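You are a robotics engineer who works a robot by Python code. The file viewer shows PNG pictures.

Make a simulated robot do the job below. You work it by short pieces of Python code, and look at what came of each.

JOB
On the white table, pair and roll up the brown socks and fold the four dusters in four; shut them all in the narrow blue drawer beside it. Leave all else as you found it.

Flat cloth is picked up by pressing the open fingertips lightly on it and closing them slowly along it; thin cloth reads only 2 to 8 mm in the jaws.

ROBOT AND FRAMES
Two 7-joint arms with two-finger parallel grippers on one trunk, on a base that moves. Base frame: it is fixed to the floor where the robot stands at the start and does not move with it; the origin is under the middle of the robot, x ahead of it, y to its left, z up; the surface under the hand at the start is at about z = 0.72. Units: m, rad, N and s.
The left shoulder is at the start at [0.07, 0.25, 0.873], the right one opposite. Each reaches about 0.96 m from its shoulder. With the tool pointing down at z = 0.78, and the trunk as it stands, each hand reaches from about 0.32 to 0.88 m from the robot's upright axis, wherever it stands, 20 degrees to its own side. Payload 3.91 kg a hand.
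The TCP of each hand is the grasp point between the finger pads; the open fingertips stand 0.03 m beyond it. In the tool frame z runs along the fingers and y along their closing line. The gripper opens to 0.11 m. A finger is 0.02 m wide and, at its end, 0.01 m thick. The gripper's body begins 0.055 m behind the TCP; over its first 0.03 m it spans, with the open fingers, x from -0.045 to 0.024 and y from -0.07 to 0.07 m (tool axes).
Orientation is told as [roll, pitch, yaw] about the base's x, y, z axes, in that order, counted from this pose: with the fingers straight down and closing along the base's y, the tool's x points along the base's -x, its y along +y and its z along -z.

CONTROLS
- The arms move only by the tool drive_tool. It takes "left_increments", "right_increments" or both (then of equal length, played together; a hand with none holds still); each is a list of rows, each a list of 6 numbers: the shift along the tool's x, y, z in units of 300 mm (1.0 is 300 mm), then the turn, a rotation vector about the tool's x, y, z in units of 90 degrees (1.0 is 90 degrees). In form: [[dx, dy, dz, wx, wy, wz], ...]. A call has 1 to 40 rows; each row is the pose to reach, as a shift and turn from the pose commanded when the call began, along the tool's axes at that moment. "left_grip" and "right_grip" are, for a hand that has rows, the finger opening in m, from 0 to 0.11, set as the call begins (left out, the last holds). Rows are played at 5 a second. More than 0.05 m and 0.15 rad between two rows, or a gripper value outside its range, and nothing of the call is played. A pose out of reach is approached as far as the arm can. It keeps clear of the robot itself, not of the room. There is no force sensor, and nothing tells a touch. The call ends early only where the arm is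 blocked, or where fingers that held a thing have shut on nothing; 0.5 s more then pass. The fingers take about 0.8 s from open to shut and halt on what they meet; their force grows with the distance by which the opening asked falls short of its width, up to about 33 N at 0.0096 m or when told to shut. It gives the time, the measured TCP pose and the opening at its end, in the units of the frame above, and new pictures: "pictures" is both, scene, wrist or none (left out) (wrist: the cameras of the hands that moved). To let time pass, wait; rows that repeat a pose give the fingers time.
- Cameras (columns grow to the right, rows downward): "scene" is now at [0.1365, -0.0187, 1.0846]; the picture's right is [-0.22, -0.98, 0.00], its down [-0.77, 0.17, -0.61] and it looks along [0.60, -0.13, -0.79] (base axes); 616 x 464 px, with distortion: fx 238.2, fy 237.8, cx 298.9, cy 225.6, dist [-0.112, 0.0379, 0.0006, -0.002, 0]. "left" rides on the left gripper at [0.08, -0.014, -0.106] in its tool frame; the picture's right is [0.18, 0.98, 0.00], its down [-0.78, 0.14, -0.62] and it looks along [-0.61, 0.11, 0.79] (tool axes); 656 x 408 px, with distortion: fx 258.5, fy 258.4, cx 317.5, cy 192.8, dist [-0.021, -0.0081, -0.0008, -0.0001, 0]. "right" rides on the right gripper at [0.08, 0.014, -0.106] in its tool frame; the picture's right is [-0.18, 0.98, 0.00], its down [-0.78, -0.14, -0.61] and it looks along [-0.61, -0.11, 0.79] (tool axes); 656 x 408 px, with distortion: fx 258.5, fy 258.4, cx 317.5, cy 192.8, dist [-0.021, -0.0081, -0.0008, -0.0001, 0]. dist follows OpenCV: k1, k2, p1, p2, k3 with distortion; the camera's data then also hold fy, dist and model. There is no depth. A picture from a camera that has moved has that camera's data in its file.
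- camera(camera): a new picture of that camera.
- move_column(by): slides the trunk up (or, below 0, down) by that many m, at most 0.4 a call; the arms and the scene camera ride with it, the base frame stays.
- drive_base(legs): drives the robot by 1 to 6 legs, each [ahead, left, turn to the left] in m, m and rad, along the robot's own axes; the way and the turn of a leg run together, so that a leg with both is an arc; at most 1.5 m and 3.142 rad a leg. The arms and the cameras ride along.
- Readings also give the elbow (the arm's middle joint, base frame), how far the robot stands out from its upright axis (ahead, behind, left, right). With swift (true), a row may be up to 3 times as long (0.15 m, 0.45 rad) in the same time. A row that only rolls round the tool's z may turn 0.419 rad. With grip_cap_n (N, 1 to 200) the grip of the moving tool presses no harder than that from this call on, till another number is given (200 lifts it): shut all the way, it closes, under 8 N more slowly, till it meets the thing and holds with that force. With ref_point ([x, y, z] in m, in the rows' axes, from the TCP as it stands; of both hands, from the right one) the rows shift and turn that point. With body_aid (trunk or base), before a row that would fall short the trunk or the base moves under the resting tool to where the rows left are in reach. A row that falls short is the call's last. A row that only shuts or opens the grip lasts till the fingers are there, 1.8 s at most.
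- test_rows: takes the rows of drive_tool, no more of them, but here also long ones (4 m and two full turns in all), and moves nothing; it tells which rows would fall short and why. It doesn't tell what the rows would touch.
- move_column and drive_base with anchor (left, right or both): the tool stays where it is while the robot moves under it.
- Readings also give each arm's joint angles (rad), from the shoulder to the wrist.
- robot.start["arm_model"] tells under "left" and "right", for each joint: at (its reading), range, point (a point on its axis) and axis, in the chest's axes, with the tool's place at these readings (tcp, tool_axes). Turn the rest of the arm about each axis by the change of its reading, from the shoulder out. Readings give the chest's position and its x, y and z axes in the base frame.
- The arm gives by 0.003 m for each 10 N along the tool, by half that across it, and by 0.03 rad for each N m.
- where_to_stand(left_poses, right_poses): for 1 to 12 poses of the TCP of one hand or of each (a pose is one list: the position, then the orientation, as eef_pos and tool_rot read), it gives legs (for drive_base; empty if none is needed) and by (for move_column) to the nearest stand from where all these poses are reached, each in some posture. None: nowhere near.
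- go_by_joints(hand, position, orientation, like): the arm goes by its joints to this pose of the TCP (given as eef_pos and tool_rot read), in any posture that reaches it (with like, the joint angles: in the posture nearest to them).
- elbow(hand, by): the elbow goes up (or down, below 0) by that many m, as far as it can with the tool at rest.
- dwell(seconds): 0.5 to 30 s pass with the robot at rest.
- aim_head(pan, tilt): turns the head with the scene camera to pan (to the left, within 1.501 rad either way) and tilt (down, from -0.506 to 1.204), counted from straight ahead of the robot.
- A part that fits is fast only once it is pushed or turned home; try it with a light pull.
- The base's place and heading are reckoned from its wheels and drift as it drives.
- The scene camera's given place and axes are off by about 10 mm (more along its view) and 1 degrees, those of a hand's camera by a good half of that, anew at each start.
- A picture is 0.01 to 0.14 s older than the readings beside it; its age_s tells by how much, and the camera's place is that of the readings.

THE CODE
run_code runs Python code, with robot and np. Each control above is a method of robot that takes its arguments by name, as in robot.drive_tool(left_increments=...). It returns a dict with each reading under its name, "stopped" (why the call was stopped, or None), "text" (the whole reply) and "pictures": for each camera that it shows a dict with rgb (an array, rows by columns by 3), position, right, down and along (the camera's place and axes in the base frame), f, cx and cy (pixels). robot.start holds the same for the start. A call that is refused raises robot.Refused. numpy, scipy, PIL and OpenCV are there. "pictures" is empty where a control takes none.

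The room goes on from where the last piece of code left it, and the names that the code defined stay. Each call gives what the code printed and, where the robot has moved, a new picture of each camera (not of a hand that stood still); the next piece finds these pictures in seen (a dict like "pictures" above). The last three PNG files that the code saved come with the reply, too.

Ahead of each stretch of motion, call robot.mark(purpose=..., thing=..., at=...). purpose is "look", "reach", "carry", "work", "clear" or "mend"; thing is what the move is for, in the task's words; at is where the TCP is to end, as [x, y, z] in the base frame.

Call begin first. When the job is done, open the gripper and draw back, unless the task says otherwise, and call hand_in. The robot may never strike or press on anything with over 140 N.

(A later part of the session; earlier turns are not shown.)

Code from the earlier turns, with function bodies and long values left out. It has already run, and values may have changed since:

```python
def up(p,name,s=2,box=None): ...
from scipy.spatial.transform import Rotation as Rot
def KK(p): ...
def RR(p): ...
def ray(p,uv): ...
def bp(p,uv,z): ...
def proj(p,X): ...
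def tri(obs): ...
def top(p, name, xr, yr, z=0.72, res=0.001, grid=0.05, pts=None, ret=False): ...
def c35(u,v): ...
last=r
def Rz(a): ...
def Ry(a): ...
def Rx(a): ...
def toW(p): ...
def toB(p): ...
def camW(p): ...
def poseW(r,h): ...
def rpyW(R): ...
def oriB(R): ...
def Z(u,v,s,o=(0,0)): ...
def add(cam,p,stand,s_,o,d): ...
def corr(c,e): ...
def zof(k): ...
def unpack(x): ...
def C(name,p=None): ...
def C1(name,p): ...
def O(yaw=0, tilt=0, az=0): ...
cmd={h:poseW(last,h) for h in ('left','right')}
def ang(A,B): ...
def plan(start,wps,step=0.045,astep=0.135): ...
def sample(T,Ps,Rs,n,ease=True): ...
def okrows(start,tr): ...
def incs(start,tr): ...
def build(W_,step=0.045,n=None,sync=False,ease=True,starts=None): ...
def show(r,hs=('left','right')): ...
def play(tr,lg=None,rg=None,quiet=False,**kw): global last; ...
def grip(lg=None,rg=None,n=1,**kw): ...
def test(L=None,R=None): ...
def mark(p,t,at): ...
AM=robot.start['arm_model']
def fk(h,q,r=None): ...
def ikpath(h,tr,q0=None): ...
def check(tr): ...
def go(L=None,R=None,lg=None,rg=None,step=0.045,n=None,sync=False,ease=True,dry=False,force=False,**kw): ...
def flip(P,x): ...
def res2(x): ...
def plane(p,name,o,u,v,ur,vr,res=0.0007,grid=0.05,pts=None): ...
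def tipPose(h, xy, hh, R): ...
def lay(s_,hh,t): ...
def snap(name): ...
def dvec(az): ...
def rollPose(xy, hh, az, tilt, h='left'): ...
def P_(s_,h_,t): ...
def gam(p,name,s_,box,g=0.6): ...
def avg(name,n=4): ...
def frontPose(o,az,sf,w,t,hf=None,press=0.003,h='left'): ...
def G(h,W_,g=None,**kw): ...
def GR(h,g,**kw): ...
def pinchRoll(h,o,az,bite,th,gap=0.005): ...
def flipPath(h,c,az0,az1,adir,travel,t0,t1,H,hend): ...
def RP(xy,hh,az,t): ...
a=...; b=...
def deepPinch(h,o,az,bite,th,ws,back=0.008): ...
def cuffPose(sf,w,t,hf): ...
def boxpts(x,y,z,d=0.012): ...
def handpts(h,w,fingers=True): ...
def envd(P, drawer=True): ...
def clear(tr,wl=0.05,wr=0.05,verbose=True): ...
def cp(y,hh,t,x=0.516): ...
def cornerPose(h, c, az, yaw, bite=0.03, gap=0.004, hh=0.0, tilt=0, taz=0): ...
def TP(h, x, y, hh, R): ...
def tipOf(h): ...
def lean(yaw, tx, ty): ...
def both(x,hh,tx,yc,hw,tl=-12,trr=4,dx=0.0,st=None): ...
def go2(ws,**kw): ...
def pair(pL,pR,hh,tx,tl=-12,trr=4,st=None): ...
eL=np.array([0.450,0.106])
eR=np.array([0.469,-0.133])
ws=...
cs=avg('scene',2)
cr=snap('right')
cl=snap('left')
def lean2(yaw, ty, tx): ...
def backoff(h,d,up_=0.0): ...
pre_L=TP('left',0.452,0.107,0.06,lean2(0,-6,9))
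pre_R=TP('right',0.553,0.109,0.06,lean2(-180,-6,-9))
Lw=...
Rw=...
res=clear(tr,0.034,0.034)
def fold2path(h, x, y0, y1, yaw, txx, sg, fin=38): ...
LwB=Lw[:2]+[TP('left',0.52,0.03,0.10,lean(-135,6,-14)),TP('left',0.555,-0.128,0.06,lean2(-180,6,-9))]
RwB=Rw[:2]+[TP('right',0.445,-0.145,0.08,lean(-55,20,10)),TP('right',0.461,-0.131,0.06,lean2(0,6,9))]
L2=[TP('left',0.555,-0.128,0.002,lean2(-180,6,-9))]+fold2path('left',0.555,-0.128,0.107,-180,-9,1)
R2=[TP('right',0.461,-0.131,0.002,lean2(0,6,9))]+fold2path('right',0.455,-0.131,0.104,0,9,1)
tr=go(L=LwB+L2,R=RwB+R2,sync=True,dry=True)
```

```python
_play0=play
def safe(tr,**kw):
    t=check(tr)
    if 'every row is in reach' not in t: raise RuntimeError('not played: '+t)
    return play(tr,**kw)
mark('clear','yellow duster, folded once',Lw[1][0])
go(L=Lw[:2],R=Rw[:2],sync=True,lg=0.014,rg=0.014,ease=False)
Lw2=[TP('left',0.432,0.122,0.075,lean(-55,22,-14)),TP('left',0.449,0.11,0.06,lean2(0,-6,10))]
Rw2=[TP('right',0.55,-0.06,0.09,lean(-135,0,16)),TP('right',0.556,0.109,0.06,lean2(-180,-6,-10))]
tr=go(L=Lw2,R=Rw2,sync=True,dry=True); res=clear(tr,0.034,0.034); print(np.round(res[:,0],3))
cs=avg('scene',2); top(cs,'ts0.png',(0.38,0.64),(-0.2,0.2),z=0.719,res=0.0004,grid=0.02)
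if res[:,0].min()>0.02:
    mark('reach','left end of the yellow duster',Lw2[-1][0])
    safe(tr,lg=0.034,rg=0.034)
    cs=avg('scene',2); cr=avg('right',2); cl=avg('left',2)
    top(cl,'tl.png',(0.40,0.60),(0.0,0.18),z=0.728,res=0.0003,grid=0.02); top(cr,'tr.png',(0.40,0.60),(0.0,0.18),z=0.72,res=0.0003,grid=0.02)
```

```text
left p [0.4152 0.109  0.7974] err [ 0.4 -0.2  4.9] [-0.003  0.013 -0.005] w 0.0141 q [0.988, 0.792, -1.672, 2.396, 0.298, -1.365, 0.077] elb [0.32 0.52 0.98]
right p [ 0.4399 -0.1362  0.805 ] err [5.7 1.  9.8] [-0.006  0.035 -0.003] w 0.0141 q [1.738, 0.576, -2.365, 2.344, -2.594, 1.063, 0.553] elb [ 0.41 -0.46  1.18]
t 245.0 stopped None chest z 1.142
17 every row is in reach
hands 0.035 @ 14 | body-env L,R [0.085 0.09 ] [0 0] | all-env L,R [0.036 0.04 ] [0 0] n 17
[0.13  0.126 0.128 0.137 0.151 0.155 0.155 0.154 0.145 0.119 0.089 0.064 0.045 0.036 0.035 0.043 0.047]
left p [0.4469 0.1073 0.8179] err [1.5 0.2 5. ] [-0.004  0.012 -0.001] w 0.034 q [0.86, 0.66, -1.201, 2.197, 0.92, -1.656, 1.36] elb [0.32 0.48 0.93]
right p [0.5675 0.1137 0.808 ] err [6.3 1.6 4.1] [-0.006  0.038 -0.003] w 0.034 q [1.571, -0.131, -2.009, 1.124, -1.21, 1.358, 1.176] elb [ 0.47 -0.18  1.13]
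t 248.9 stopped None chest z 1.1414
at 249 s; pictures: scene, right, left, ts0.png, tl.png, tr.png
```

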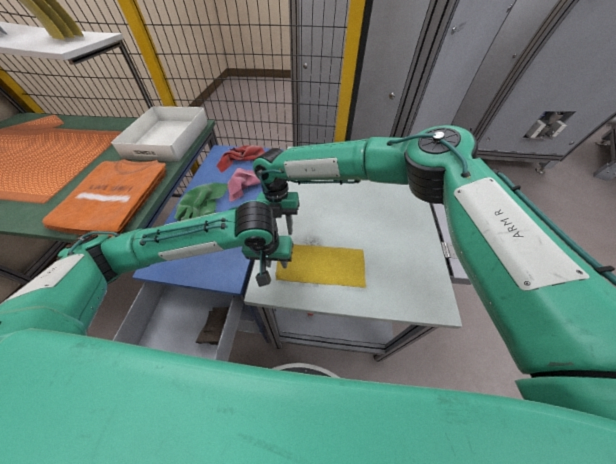

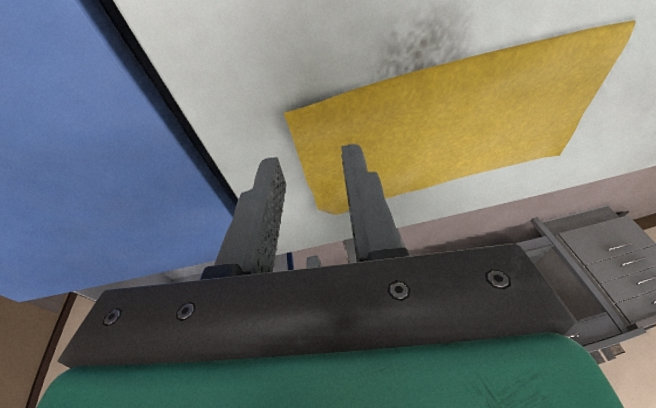

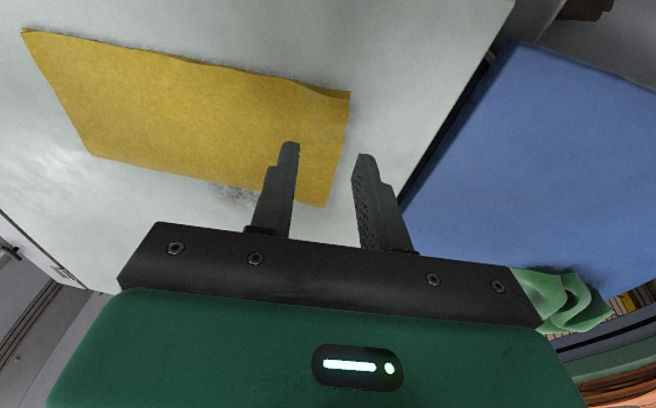

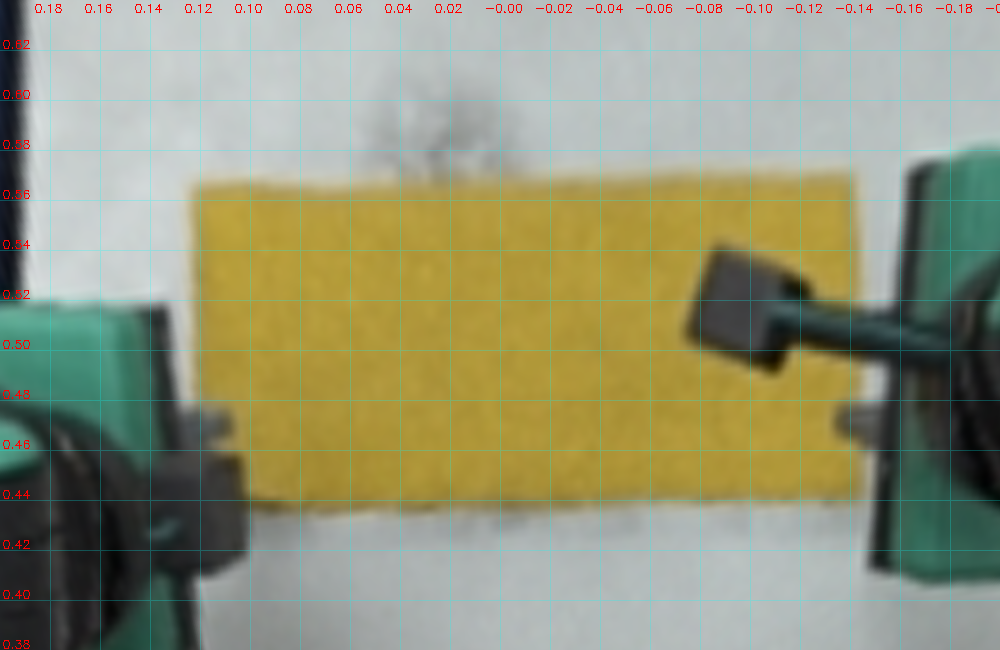

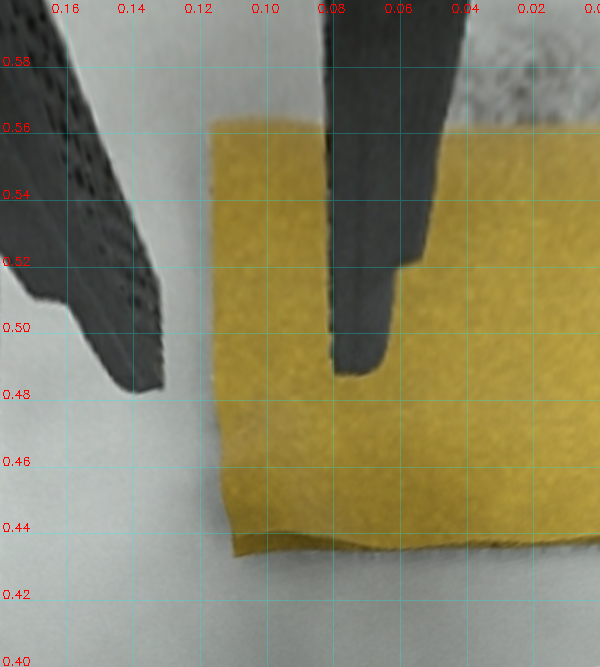

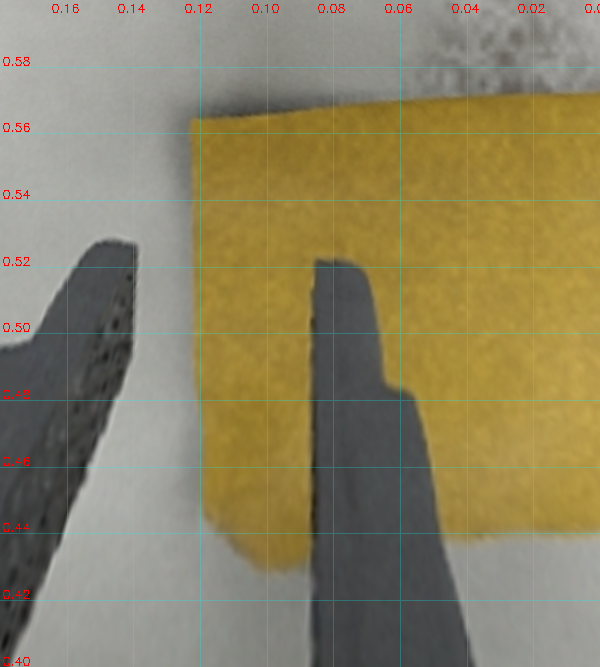

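```python
FREE={'left':np.array([-1.3,-0.5,1.4])*1e-3,'right':np.array([-0.7,0.6,1.7])*1e-3}
def resync(hs=('left','right')):
    for h in hs:
        p,R=poseW(last,h); cmd[h]=(p-FREE[h],R)
resync()
RL=lean2(0,-6,10); RR=lean2(-180,-6,-10)
Lw=[(*TP('left',0.448,0.104,0.018,RL),0.025),(*TP('left',0.448,0.104,0.001,RL),0.009)]
Rw=[(*TP('right',0.553,0.108,0.018,RR),0.025),(*TP('right',0.553,0.108,0.001,RR),0.009)]
go(L=Lw,R=Rw,sync=True)
cr=snap('right'); cl=snap('left')
a=np.hstack([cl['rgb'][60:240,210:450],cr['rgb'][60:240,190:430]])
grip(lg=0.0,rg=0.0,grip_cap_n=20)
cr=snap('right'); cl=snap('left')
b=np.hstack([cl['rgb'][60:240,210:450],cr['rgb'][60:240,190:430]])
up(np.vstack([a,b]),'h.png',3)
```

```text
left p [0.4425 0.1007 0.7564] err [-1.9 -0.4  2.5] [-0.002 -0.001 -0.001] w 0.034 q [0.782, 0.651, -1.283, 2.126, 0.784, -1.546, 1.344] elb [0.31 0.47 0.91]
right p [0.5587 0.1114 0.7491] err [0.4 0.3 4.2] [ 0.006 -0.007 -0.003] w 0.0337 q [1.494, -0.14, -2.066, 1.122, -1.288, 1.25, 1.206] elb [ 0.46 -0.18  1.1 ]
t 250.2 stopped None chest z 1.1419
Traceback (most recent call last):
  File "code99", line 10, in <module>
    cr=snap('right'); cl=snap('left')
  File "code29", line 3, in snap
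    return C(name,robot.camera(camera=name)['pictures'][name])
  File "code9", line 5, in C
    return corr(camW(seen[name] if p is None else p),E[name])
  File "code8", line 20, in corr
    q=dict(c); R=RR(c); q['position']=c['position']+R.T@e[:3]
                 ~~^^^
TypeError: 'numpy.ndarray' object is not callable
at 250 s; pictures: scene, right, left
```

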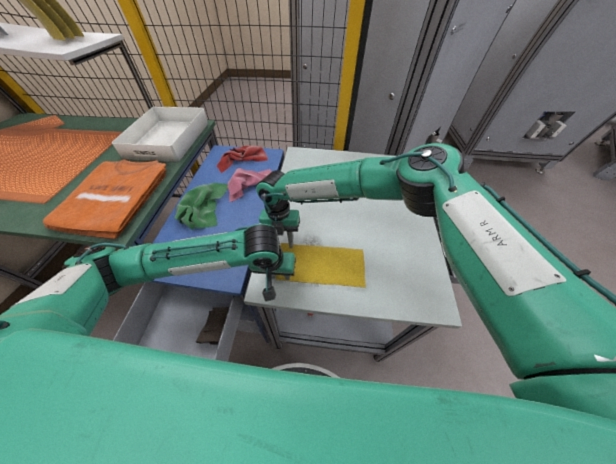

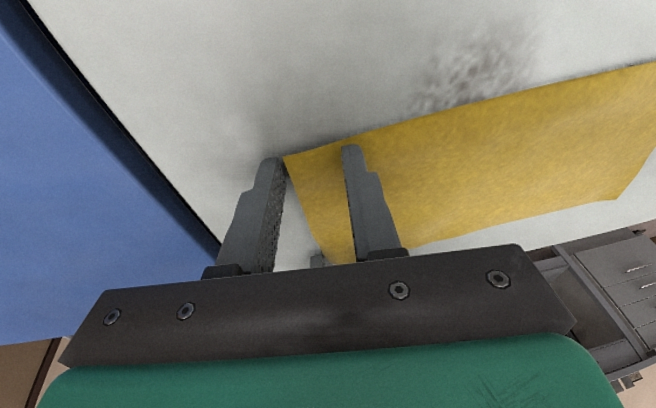

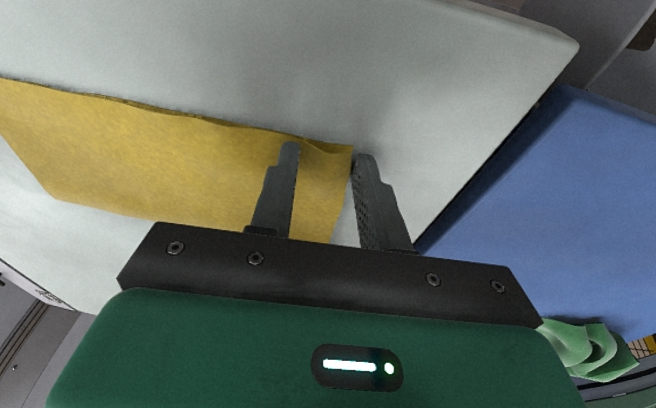

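```python
RR=lambda c: np.array([c['right'],c['down'],c['along']],float)
cr=snap('right'); cl=snap('left')
print(proj(cl,poseW(last,'left')[0]+0.03*poseW(last,'left')[1][:,2]),proj(cr,poseW(last,'right')[0]+0.03*poseW(last,'right')[1][:,2]))
im0=np.hstack([cl['rgb'][60:240,210:450],cr['rgb'][60:240,190:430]])
grip(lg=0.0,rg=0.0,grip_cap_n=20)
cr=snap('right'); cl=snap('left')
im1=np.hstack([cl['rgb'][60:240,210:450],cr['rgb'][60:240,190:430]])
up(np.vstack([im0,im1]),'h.png',3)
```

```text
[326.5921 162.053 ] [311.9485 167.7844]
left p [0.4423 0.1008 0.756 ] err [-2.  -0.2  2.1] [-0.004  0.001 -0.001] w 0.0026 q [0.78, 0.653, -1.281, 2.126, 0.785, -1.543, 1.34] elb [0.31 0.48 0.91]
right p [0.559  0.1125 0.7506] err [0.8 1.4 5.7] [-0.001 -0.01  -0.001] w 0.0059 q [1.497, -0.145, -2.068, 1.121, -1.29, 1.255, 1.21] elb [ 0.46 -0.18  1.1 ]
t 252.6 stopped None chest z 1.1416
at 253 s; pictures: scene, right, left, h.png
```

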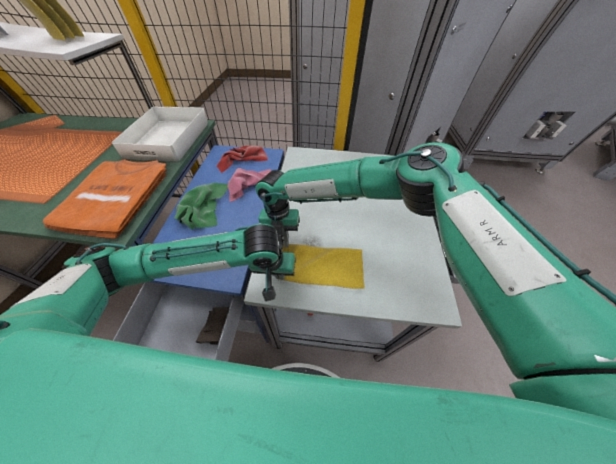

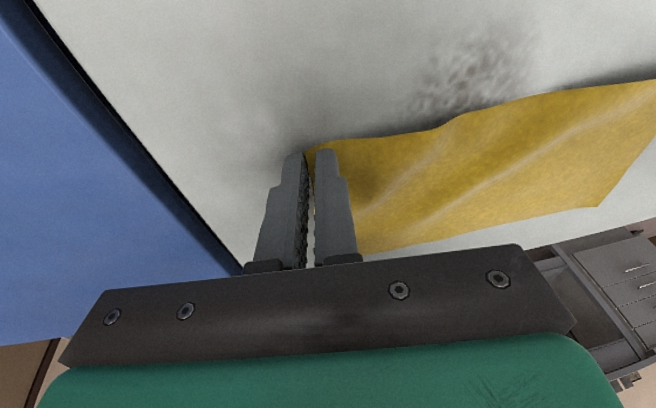

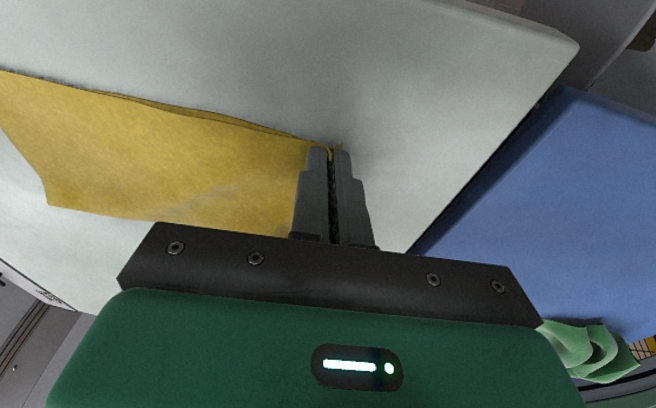

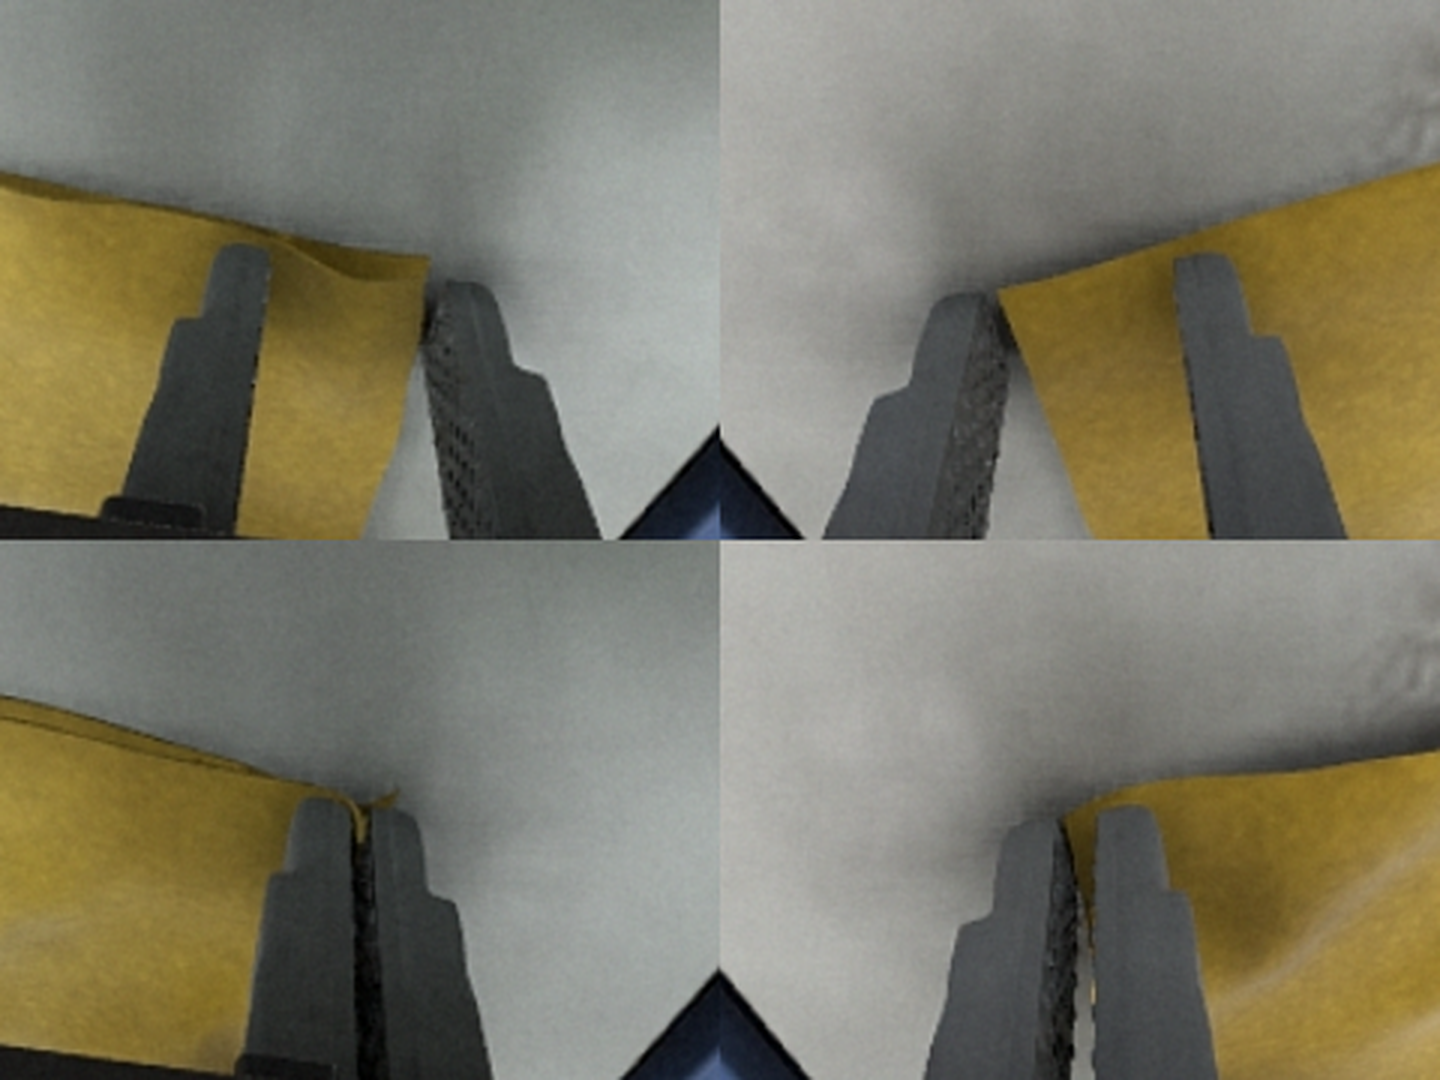

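```python
cl=avg('left',6); cs=avg('scene',3); up(cl,'l.png',12,(285,115,375,185))
top(cs,'ts0.png',(0.38,0.64),(-0.2,0.2),z=0.719,res=0.0004,grid=0.02)
```

```text
at 253 s; pictures: l.png, ts0.png
```

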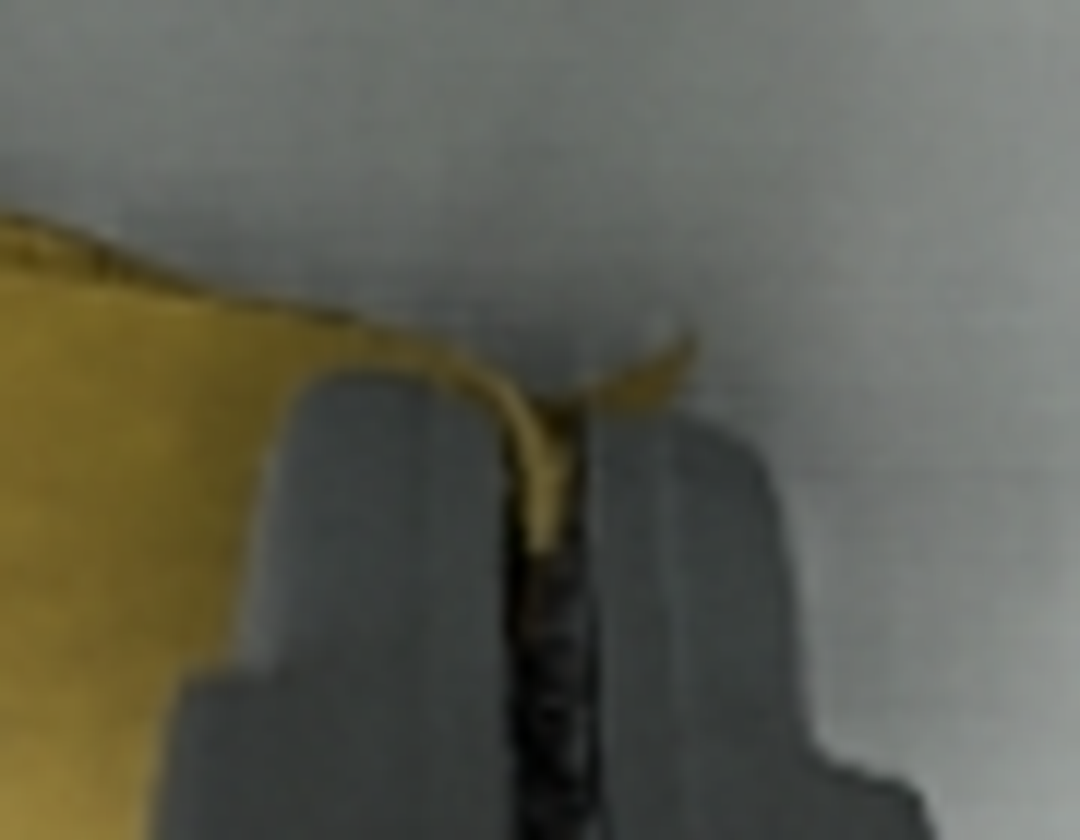

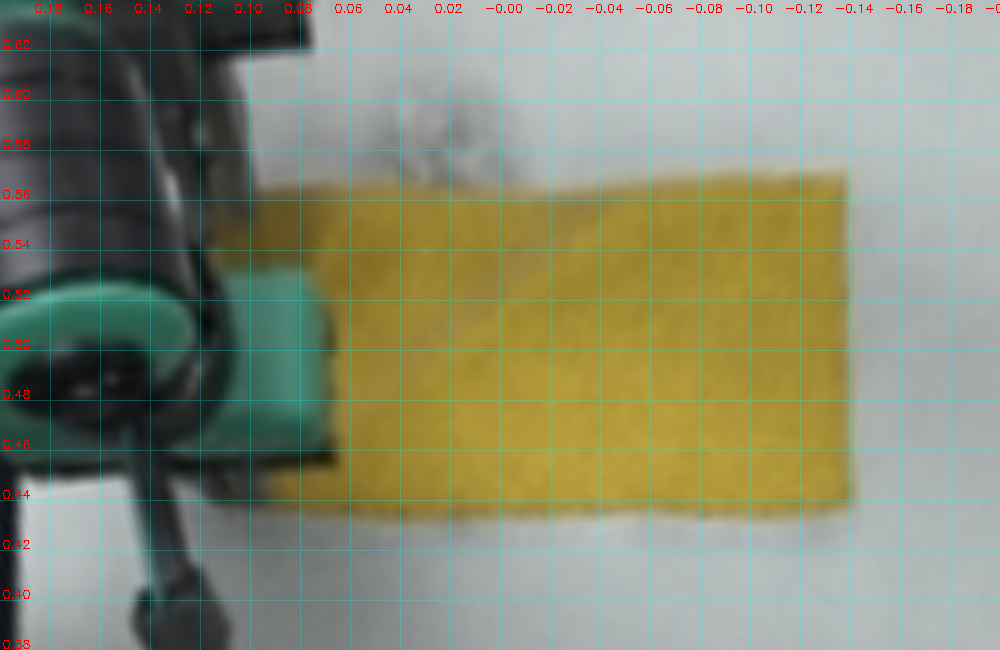

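```python
L2=fold2path('left',0.448,0.104,-0.128,0,10,-1); R2=fold2path('right',0.553,0.108,-0.125,-180,-10,-1)
mark('work','yellow duster: second fold',L2[-1][0])
go(L=L2[:1],R=R2[:1],sync=True)
cl=avg('left',2); cs=avg('scene',2); cr=avg('right',2)
up(np.hstack([cl['rgb'][0:240,190:450],cr['rgb'][0:240,190:450]]),'h.png',3); up(cs,'s.png',6,(240,200,390,310))
```

```text
left p [0.4427 0.0784 0.8004] err [-1.6 -0.8  1. ] [ 0.005  0.001 -0.002] w 0.0026 q [0.853, 0.567, -1.257, 2.155, 0.841, -1.7, 1.4] elb [0.34 0.45 0.92]
right p [0.5583 0.0899 0.7929] err [0.1 0.8 2.3] [-0.    -0.006 -0.   ] w 0.0022 q [1.576, -0.049, -2.03, 1.265, -1.272, 1.255, 1.23] elb [ 0.47 -0.21  1.14]
t 253.8 stopped None chest z 1.1417
at 254 s; pictures: scene, right, left, h.png, s.png
```

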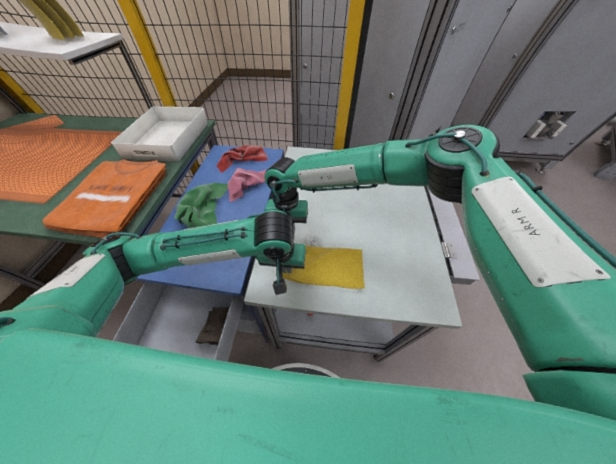

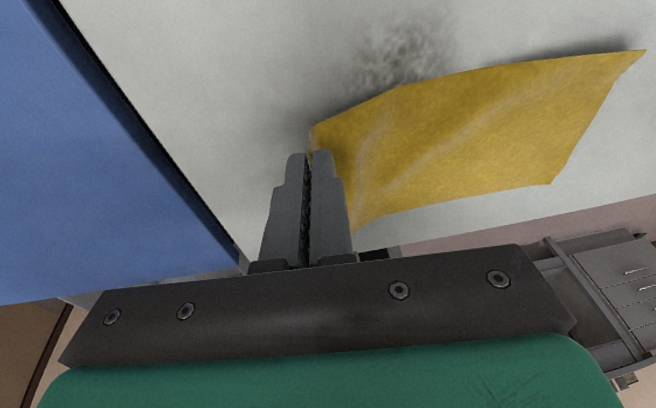

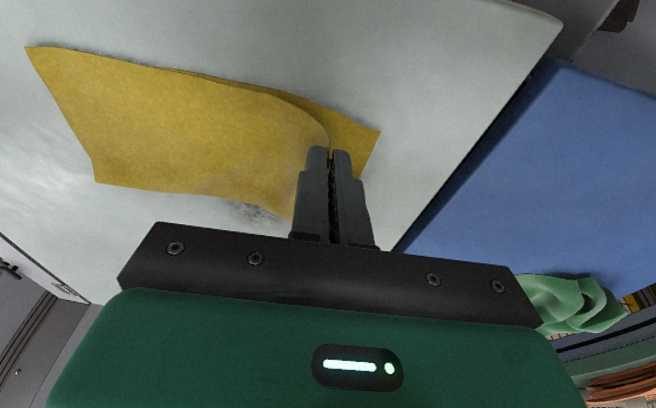

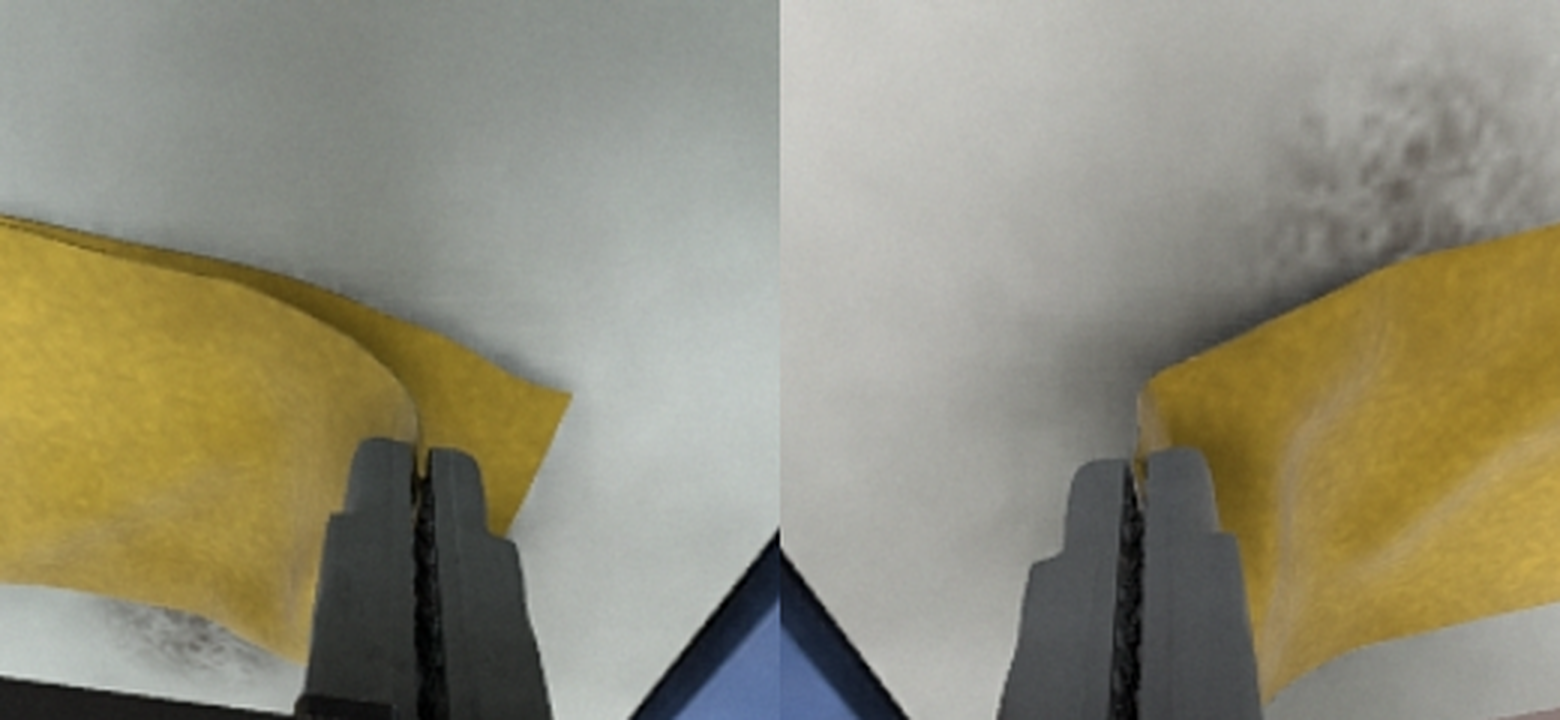

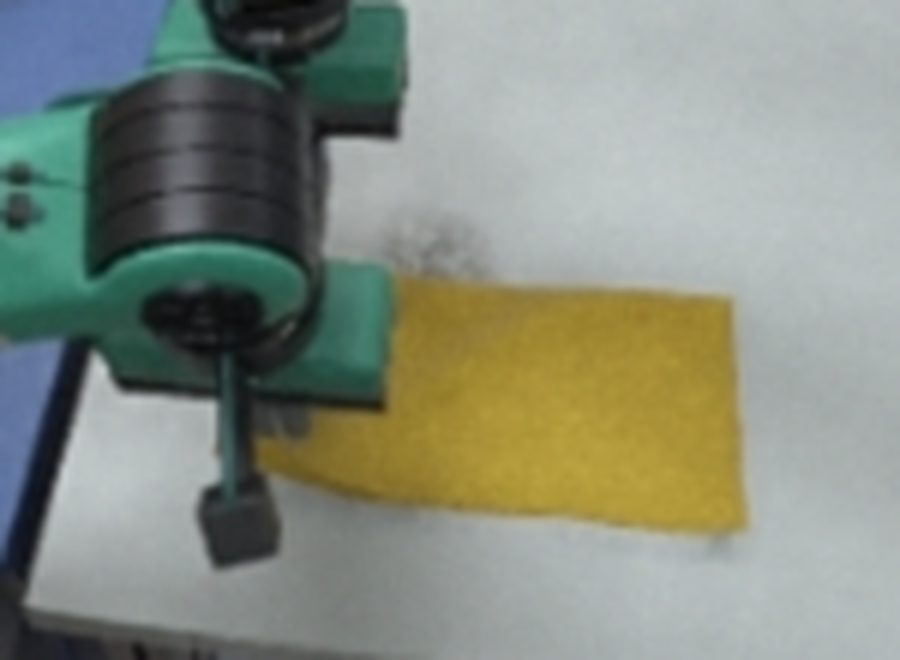

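```python
mark('mend','yellow duster: lower layer missed, grip the corner anew',TP('left',0.448,0.10,0.002,RL)[0])
RR2=lean2(-180,-14,-17); RL2=lean2(0,-20,6)
go(L=[(*TP('left',0.448,0.096,0.022,lean2(0,-10,8)),0.02),(*TP('left',0.448,0.105,0.011,RL2),0.012)],R=[(*TP('right',0.553,0.099,0.024,lean2(-180,-8,-14)),0.02),(*TP('right',0.553,0.108,0.011,RR2),0.012)],sync=True)
go(L=[(*TP('left',0.448,0.109,0.018,RL2),0.005),(*TP('left',0.448,0.108,0.04,lean2(0,-5,4)),0.015),(*TP('left',0.448,0.100,0.04,lean2(0,0,3)),0.015)],lg=0.02,ease=False)
cl=avg('left',2); cs=avg('scene',2); cr=avg('right',2)
up(np.hstack([cl['rgb'][0:240,190:450],cr['rgb'][0:240,190:450]]),'h.png',3); top(cl,'tl.png',(0.40,0.60),(0.0,0.18),z=0.727,res=0.0003,grid=0.02)
```

```text
left p [0.4449 0.1088 0.7639] err [-1.6 -0.4  1.4] [-0.001 -0.005 -0.001] w 0.0026 q [0.709, 0.763, -1.166, 2.128, 0.96, -1.306, 1.218] elb [0.27 0.51 0.92]
right p [0.5626 0.1154 0.7557] err [0.8 0.5 2.4] [ 0.004 -0.002 -0.006] w 0.0022 q [1.452, -0.243, -2.068, 0.901, -1.196, 1.475, 1.124] elb [ 0.45 -0.14  1.09]
t 255.3 stopped None chest z 1.1424
left p [0.4463 0.0929 0.7936] err [-1.8 -1.1  0.1] [0.002 0.003 0.002] w 0.0196 q [0.885, 0.565, -1.26, 2.082, 0.974, -1.751, 1.363] elb [0.34 0.45 0.93]
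t 257.3 stopped None chest z 1.1424
at 257 s; pictures: scene, right, left, h.png, tl.png
```

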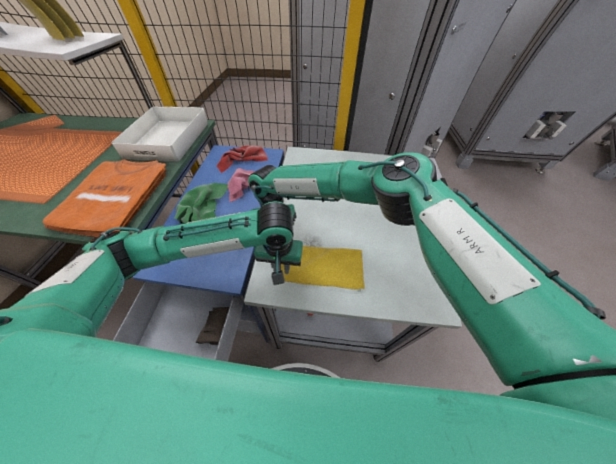

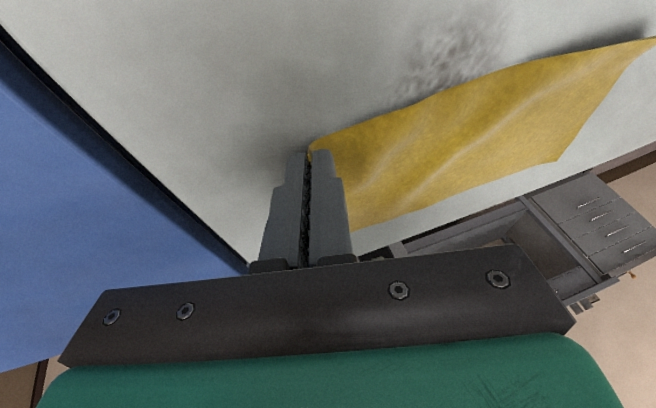

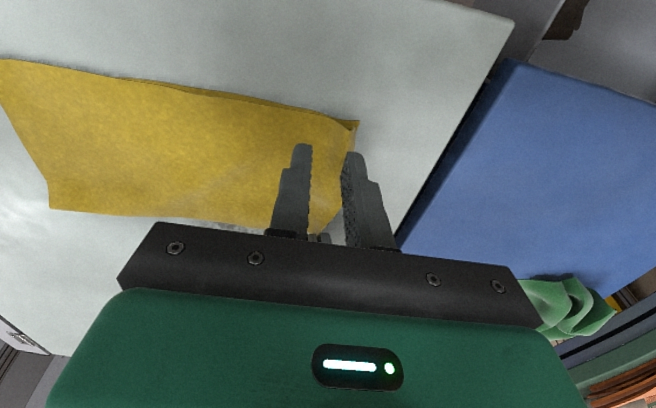

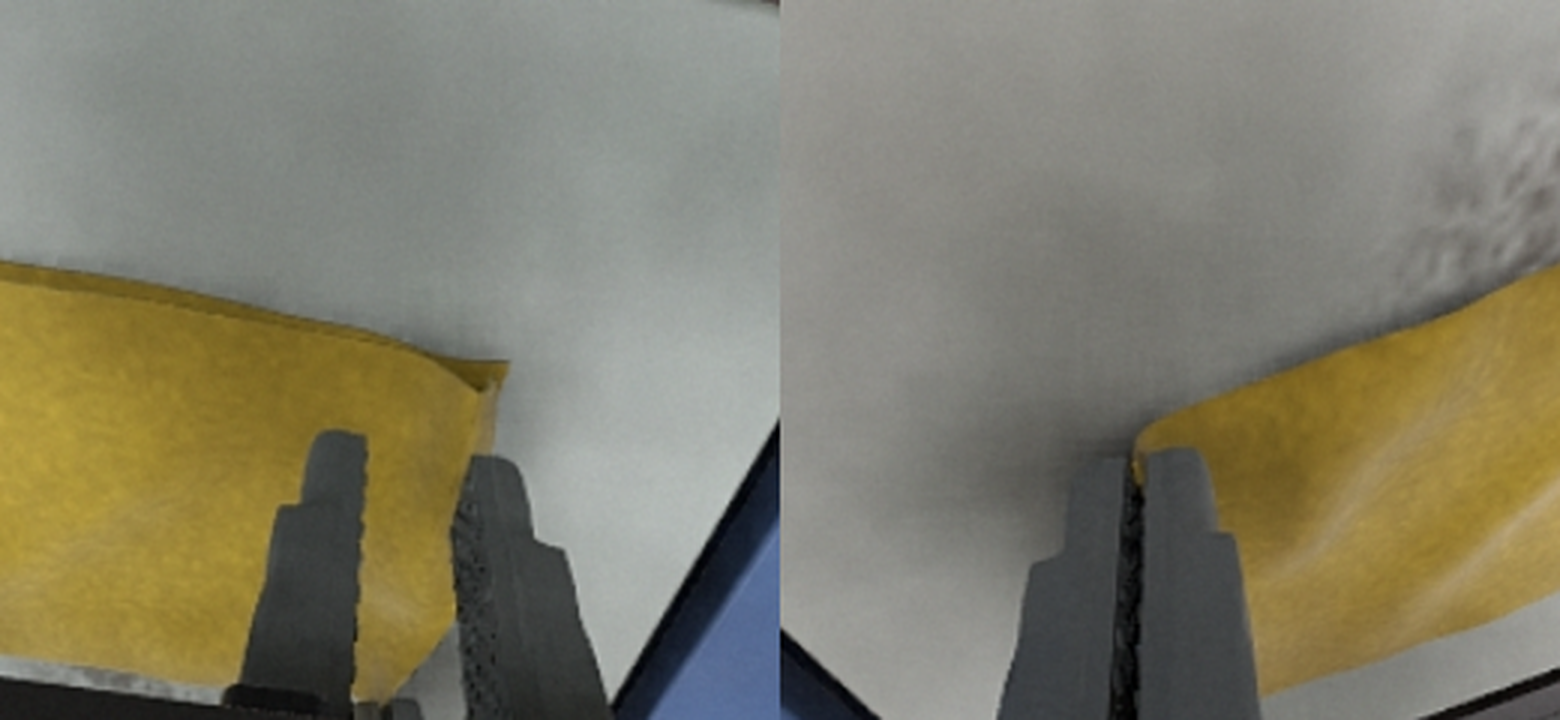

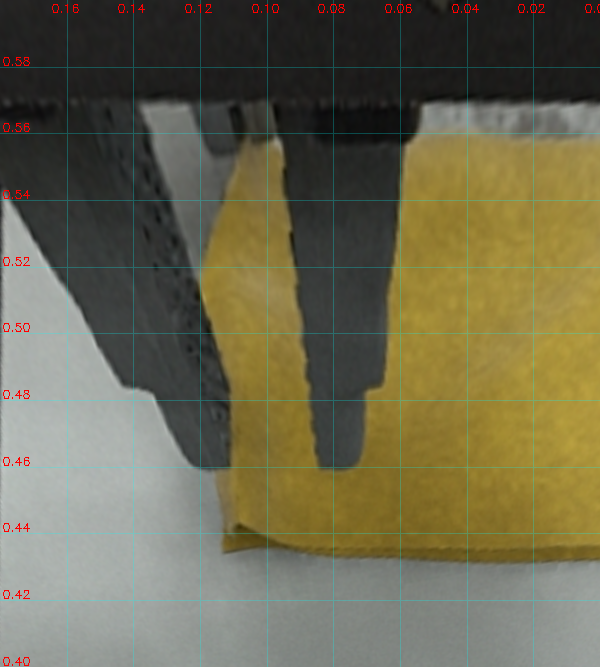

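```python
RL3=lean2(0,0,1)
Lw=[(*TP('left',0.4495,0.096,0.02,RL3),0.012),(*TP('left',0.4495,0.096,-0.001,RL3),0.009)]
tr=go(L=Lw,dry=True); clear(tr,0.04,0.004)
safe(tr,lg=0.04)
cl=snap('left'); im0=cl['rgb'][80:220,230:430]
grip(lg=0.0,grip_cap_n=20)
cl=avg('left',3); up(np.hstack([im0,cl['rgb'][80:220,230:430]]),'h.png',4); up(cl,'l.png',10,(280,115,380,205))
```

```text
6 every row is in reach
hands 0.04 @ 2 | body-env L,R [0.091 0.065] [5 0] | all-env L,R [0.006 0.004] [5 0] n 6
left p [0.4485 0.0889 0.7554] err [-2.1 -1.1  2.9] [-0.003 -0.006 -0.   ] w 0.0396 q [0.853, 0.557, -1.304, 2.009, 0.944, -1.676, 1.33] elb [0.34 0.44 0.92]
t 258.7 stopped None chest z 1.1424
left p [0.4489 0.0879 0.7554] err [-1.7 -2.1  2.9] [-0.002 -0.004 -0.003] w 0.0026 q [0.853, 0.553, -1.304, 2.007, 0.944, -1.679, 1.328] elb [0.34 0.44 0.92]
t 260.7 stopped None chest z 1.1423
at 261 s; pictures: scene, left, h.png, l.png
```

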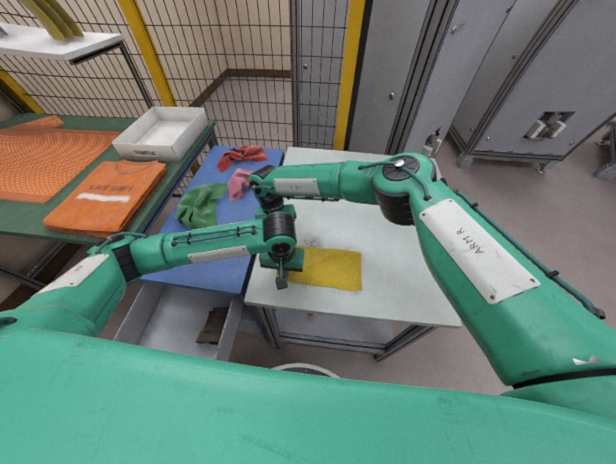

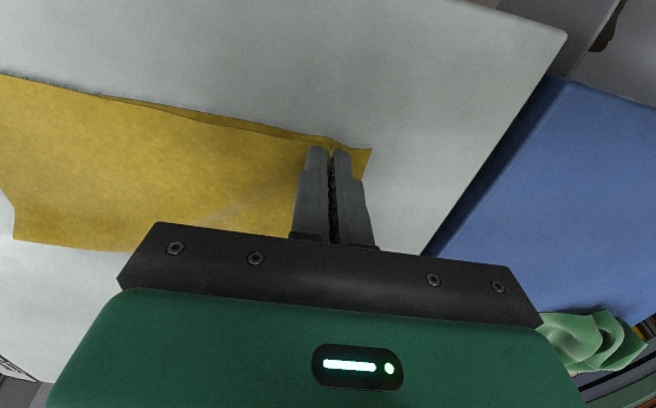

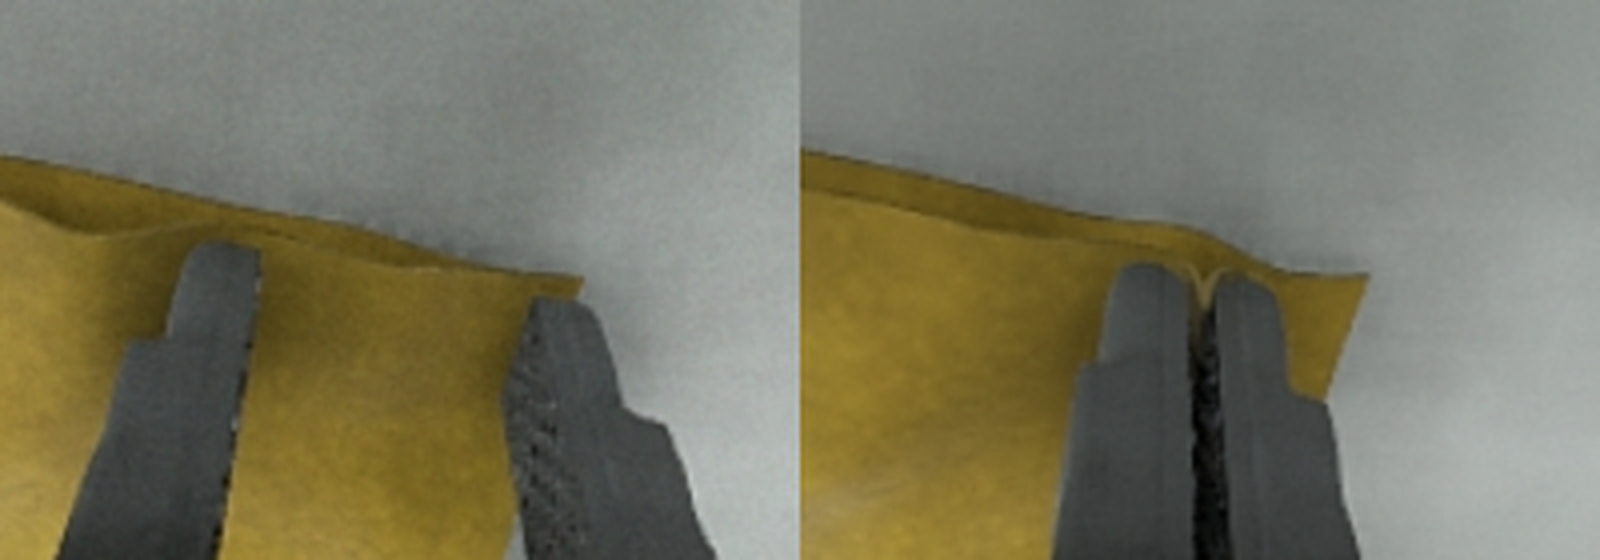

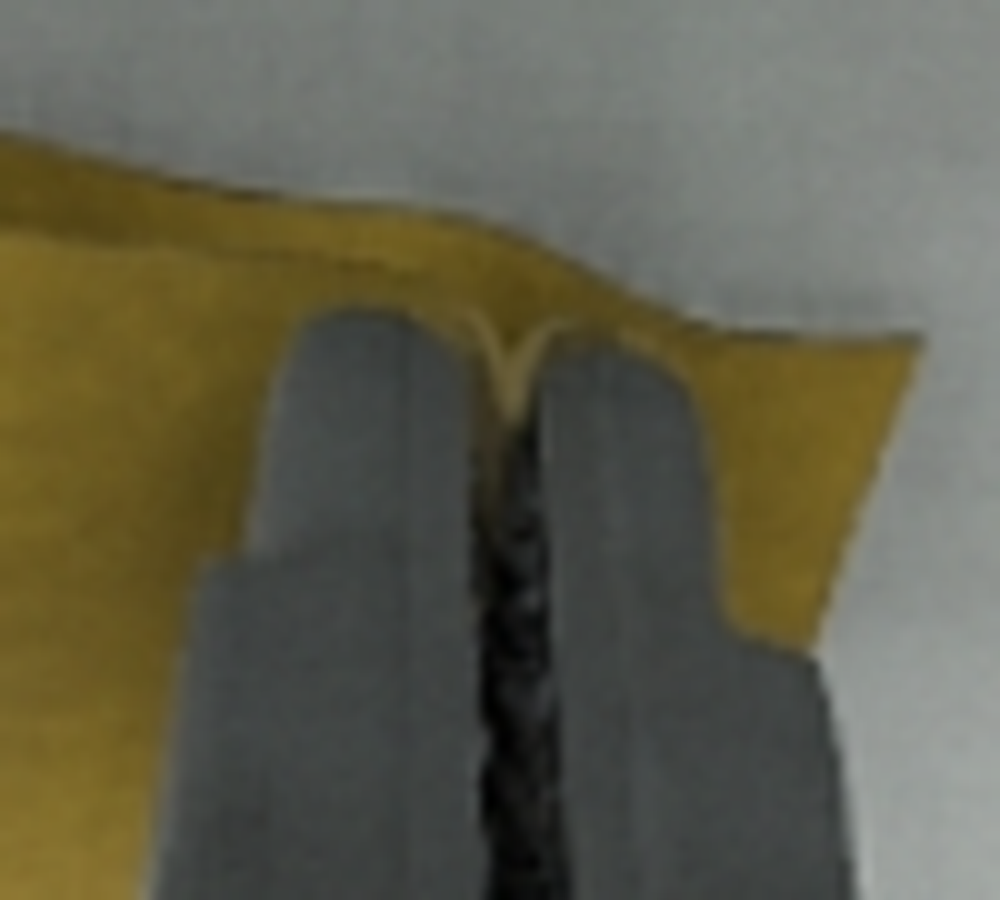

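```python
go(L=[(*TP('left',0.447,0.091,0.008,RL3),0.008),(*TP('left',0.446,0.080,0.010,RL3),0.008)],ease=False,quiet=True)
go(L=[(*TP('left',0.446,0.080,0.016,RL3),0.004),(*TP('left',0.448,0.088,0.04,lean2(0,-2,1)),0.015)],lg=0.024,ease=False)
cl=avg('left',4); cs=avg('scene',2)
up(cl,'l.png',6,(230,80,430,220)); top(cl,'tl.png',(0.40,0.60),(0.0,0.18),z=0.727,res=0.0003,grid=0.02); top(cs,'ts0.png',(0.38,0.64),(-0.2,0.2),z=0.719,res=0.0004,grid=0.02)
```

```text
left p [0.4478 0.0816 0.7938] err [-1.2 -1.4  0.3] [ 0.003  0.001 -0.004] w 0.0237 q [0.885, 0.546, -1.248, 2.056, 1.012, -1.731, 1.353] elb [0.35 0.44 0.92]
t 262.9 stopped None chest z 1.1422
at 263 s; pictures: scene, left, l.png, tl.png, ts0.png
```

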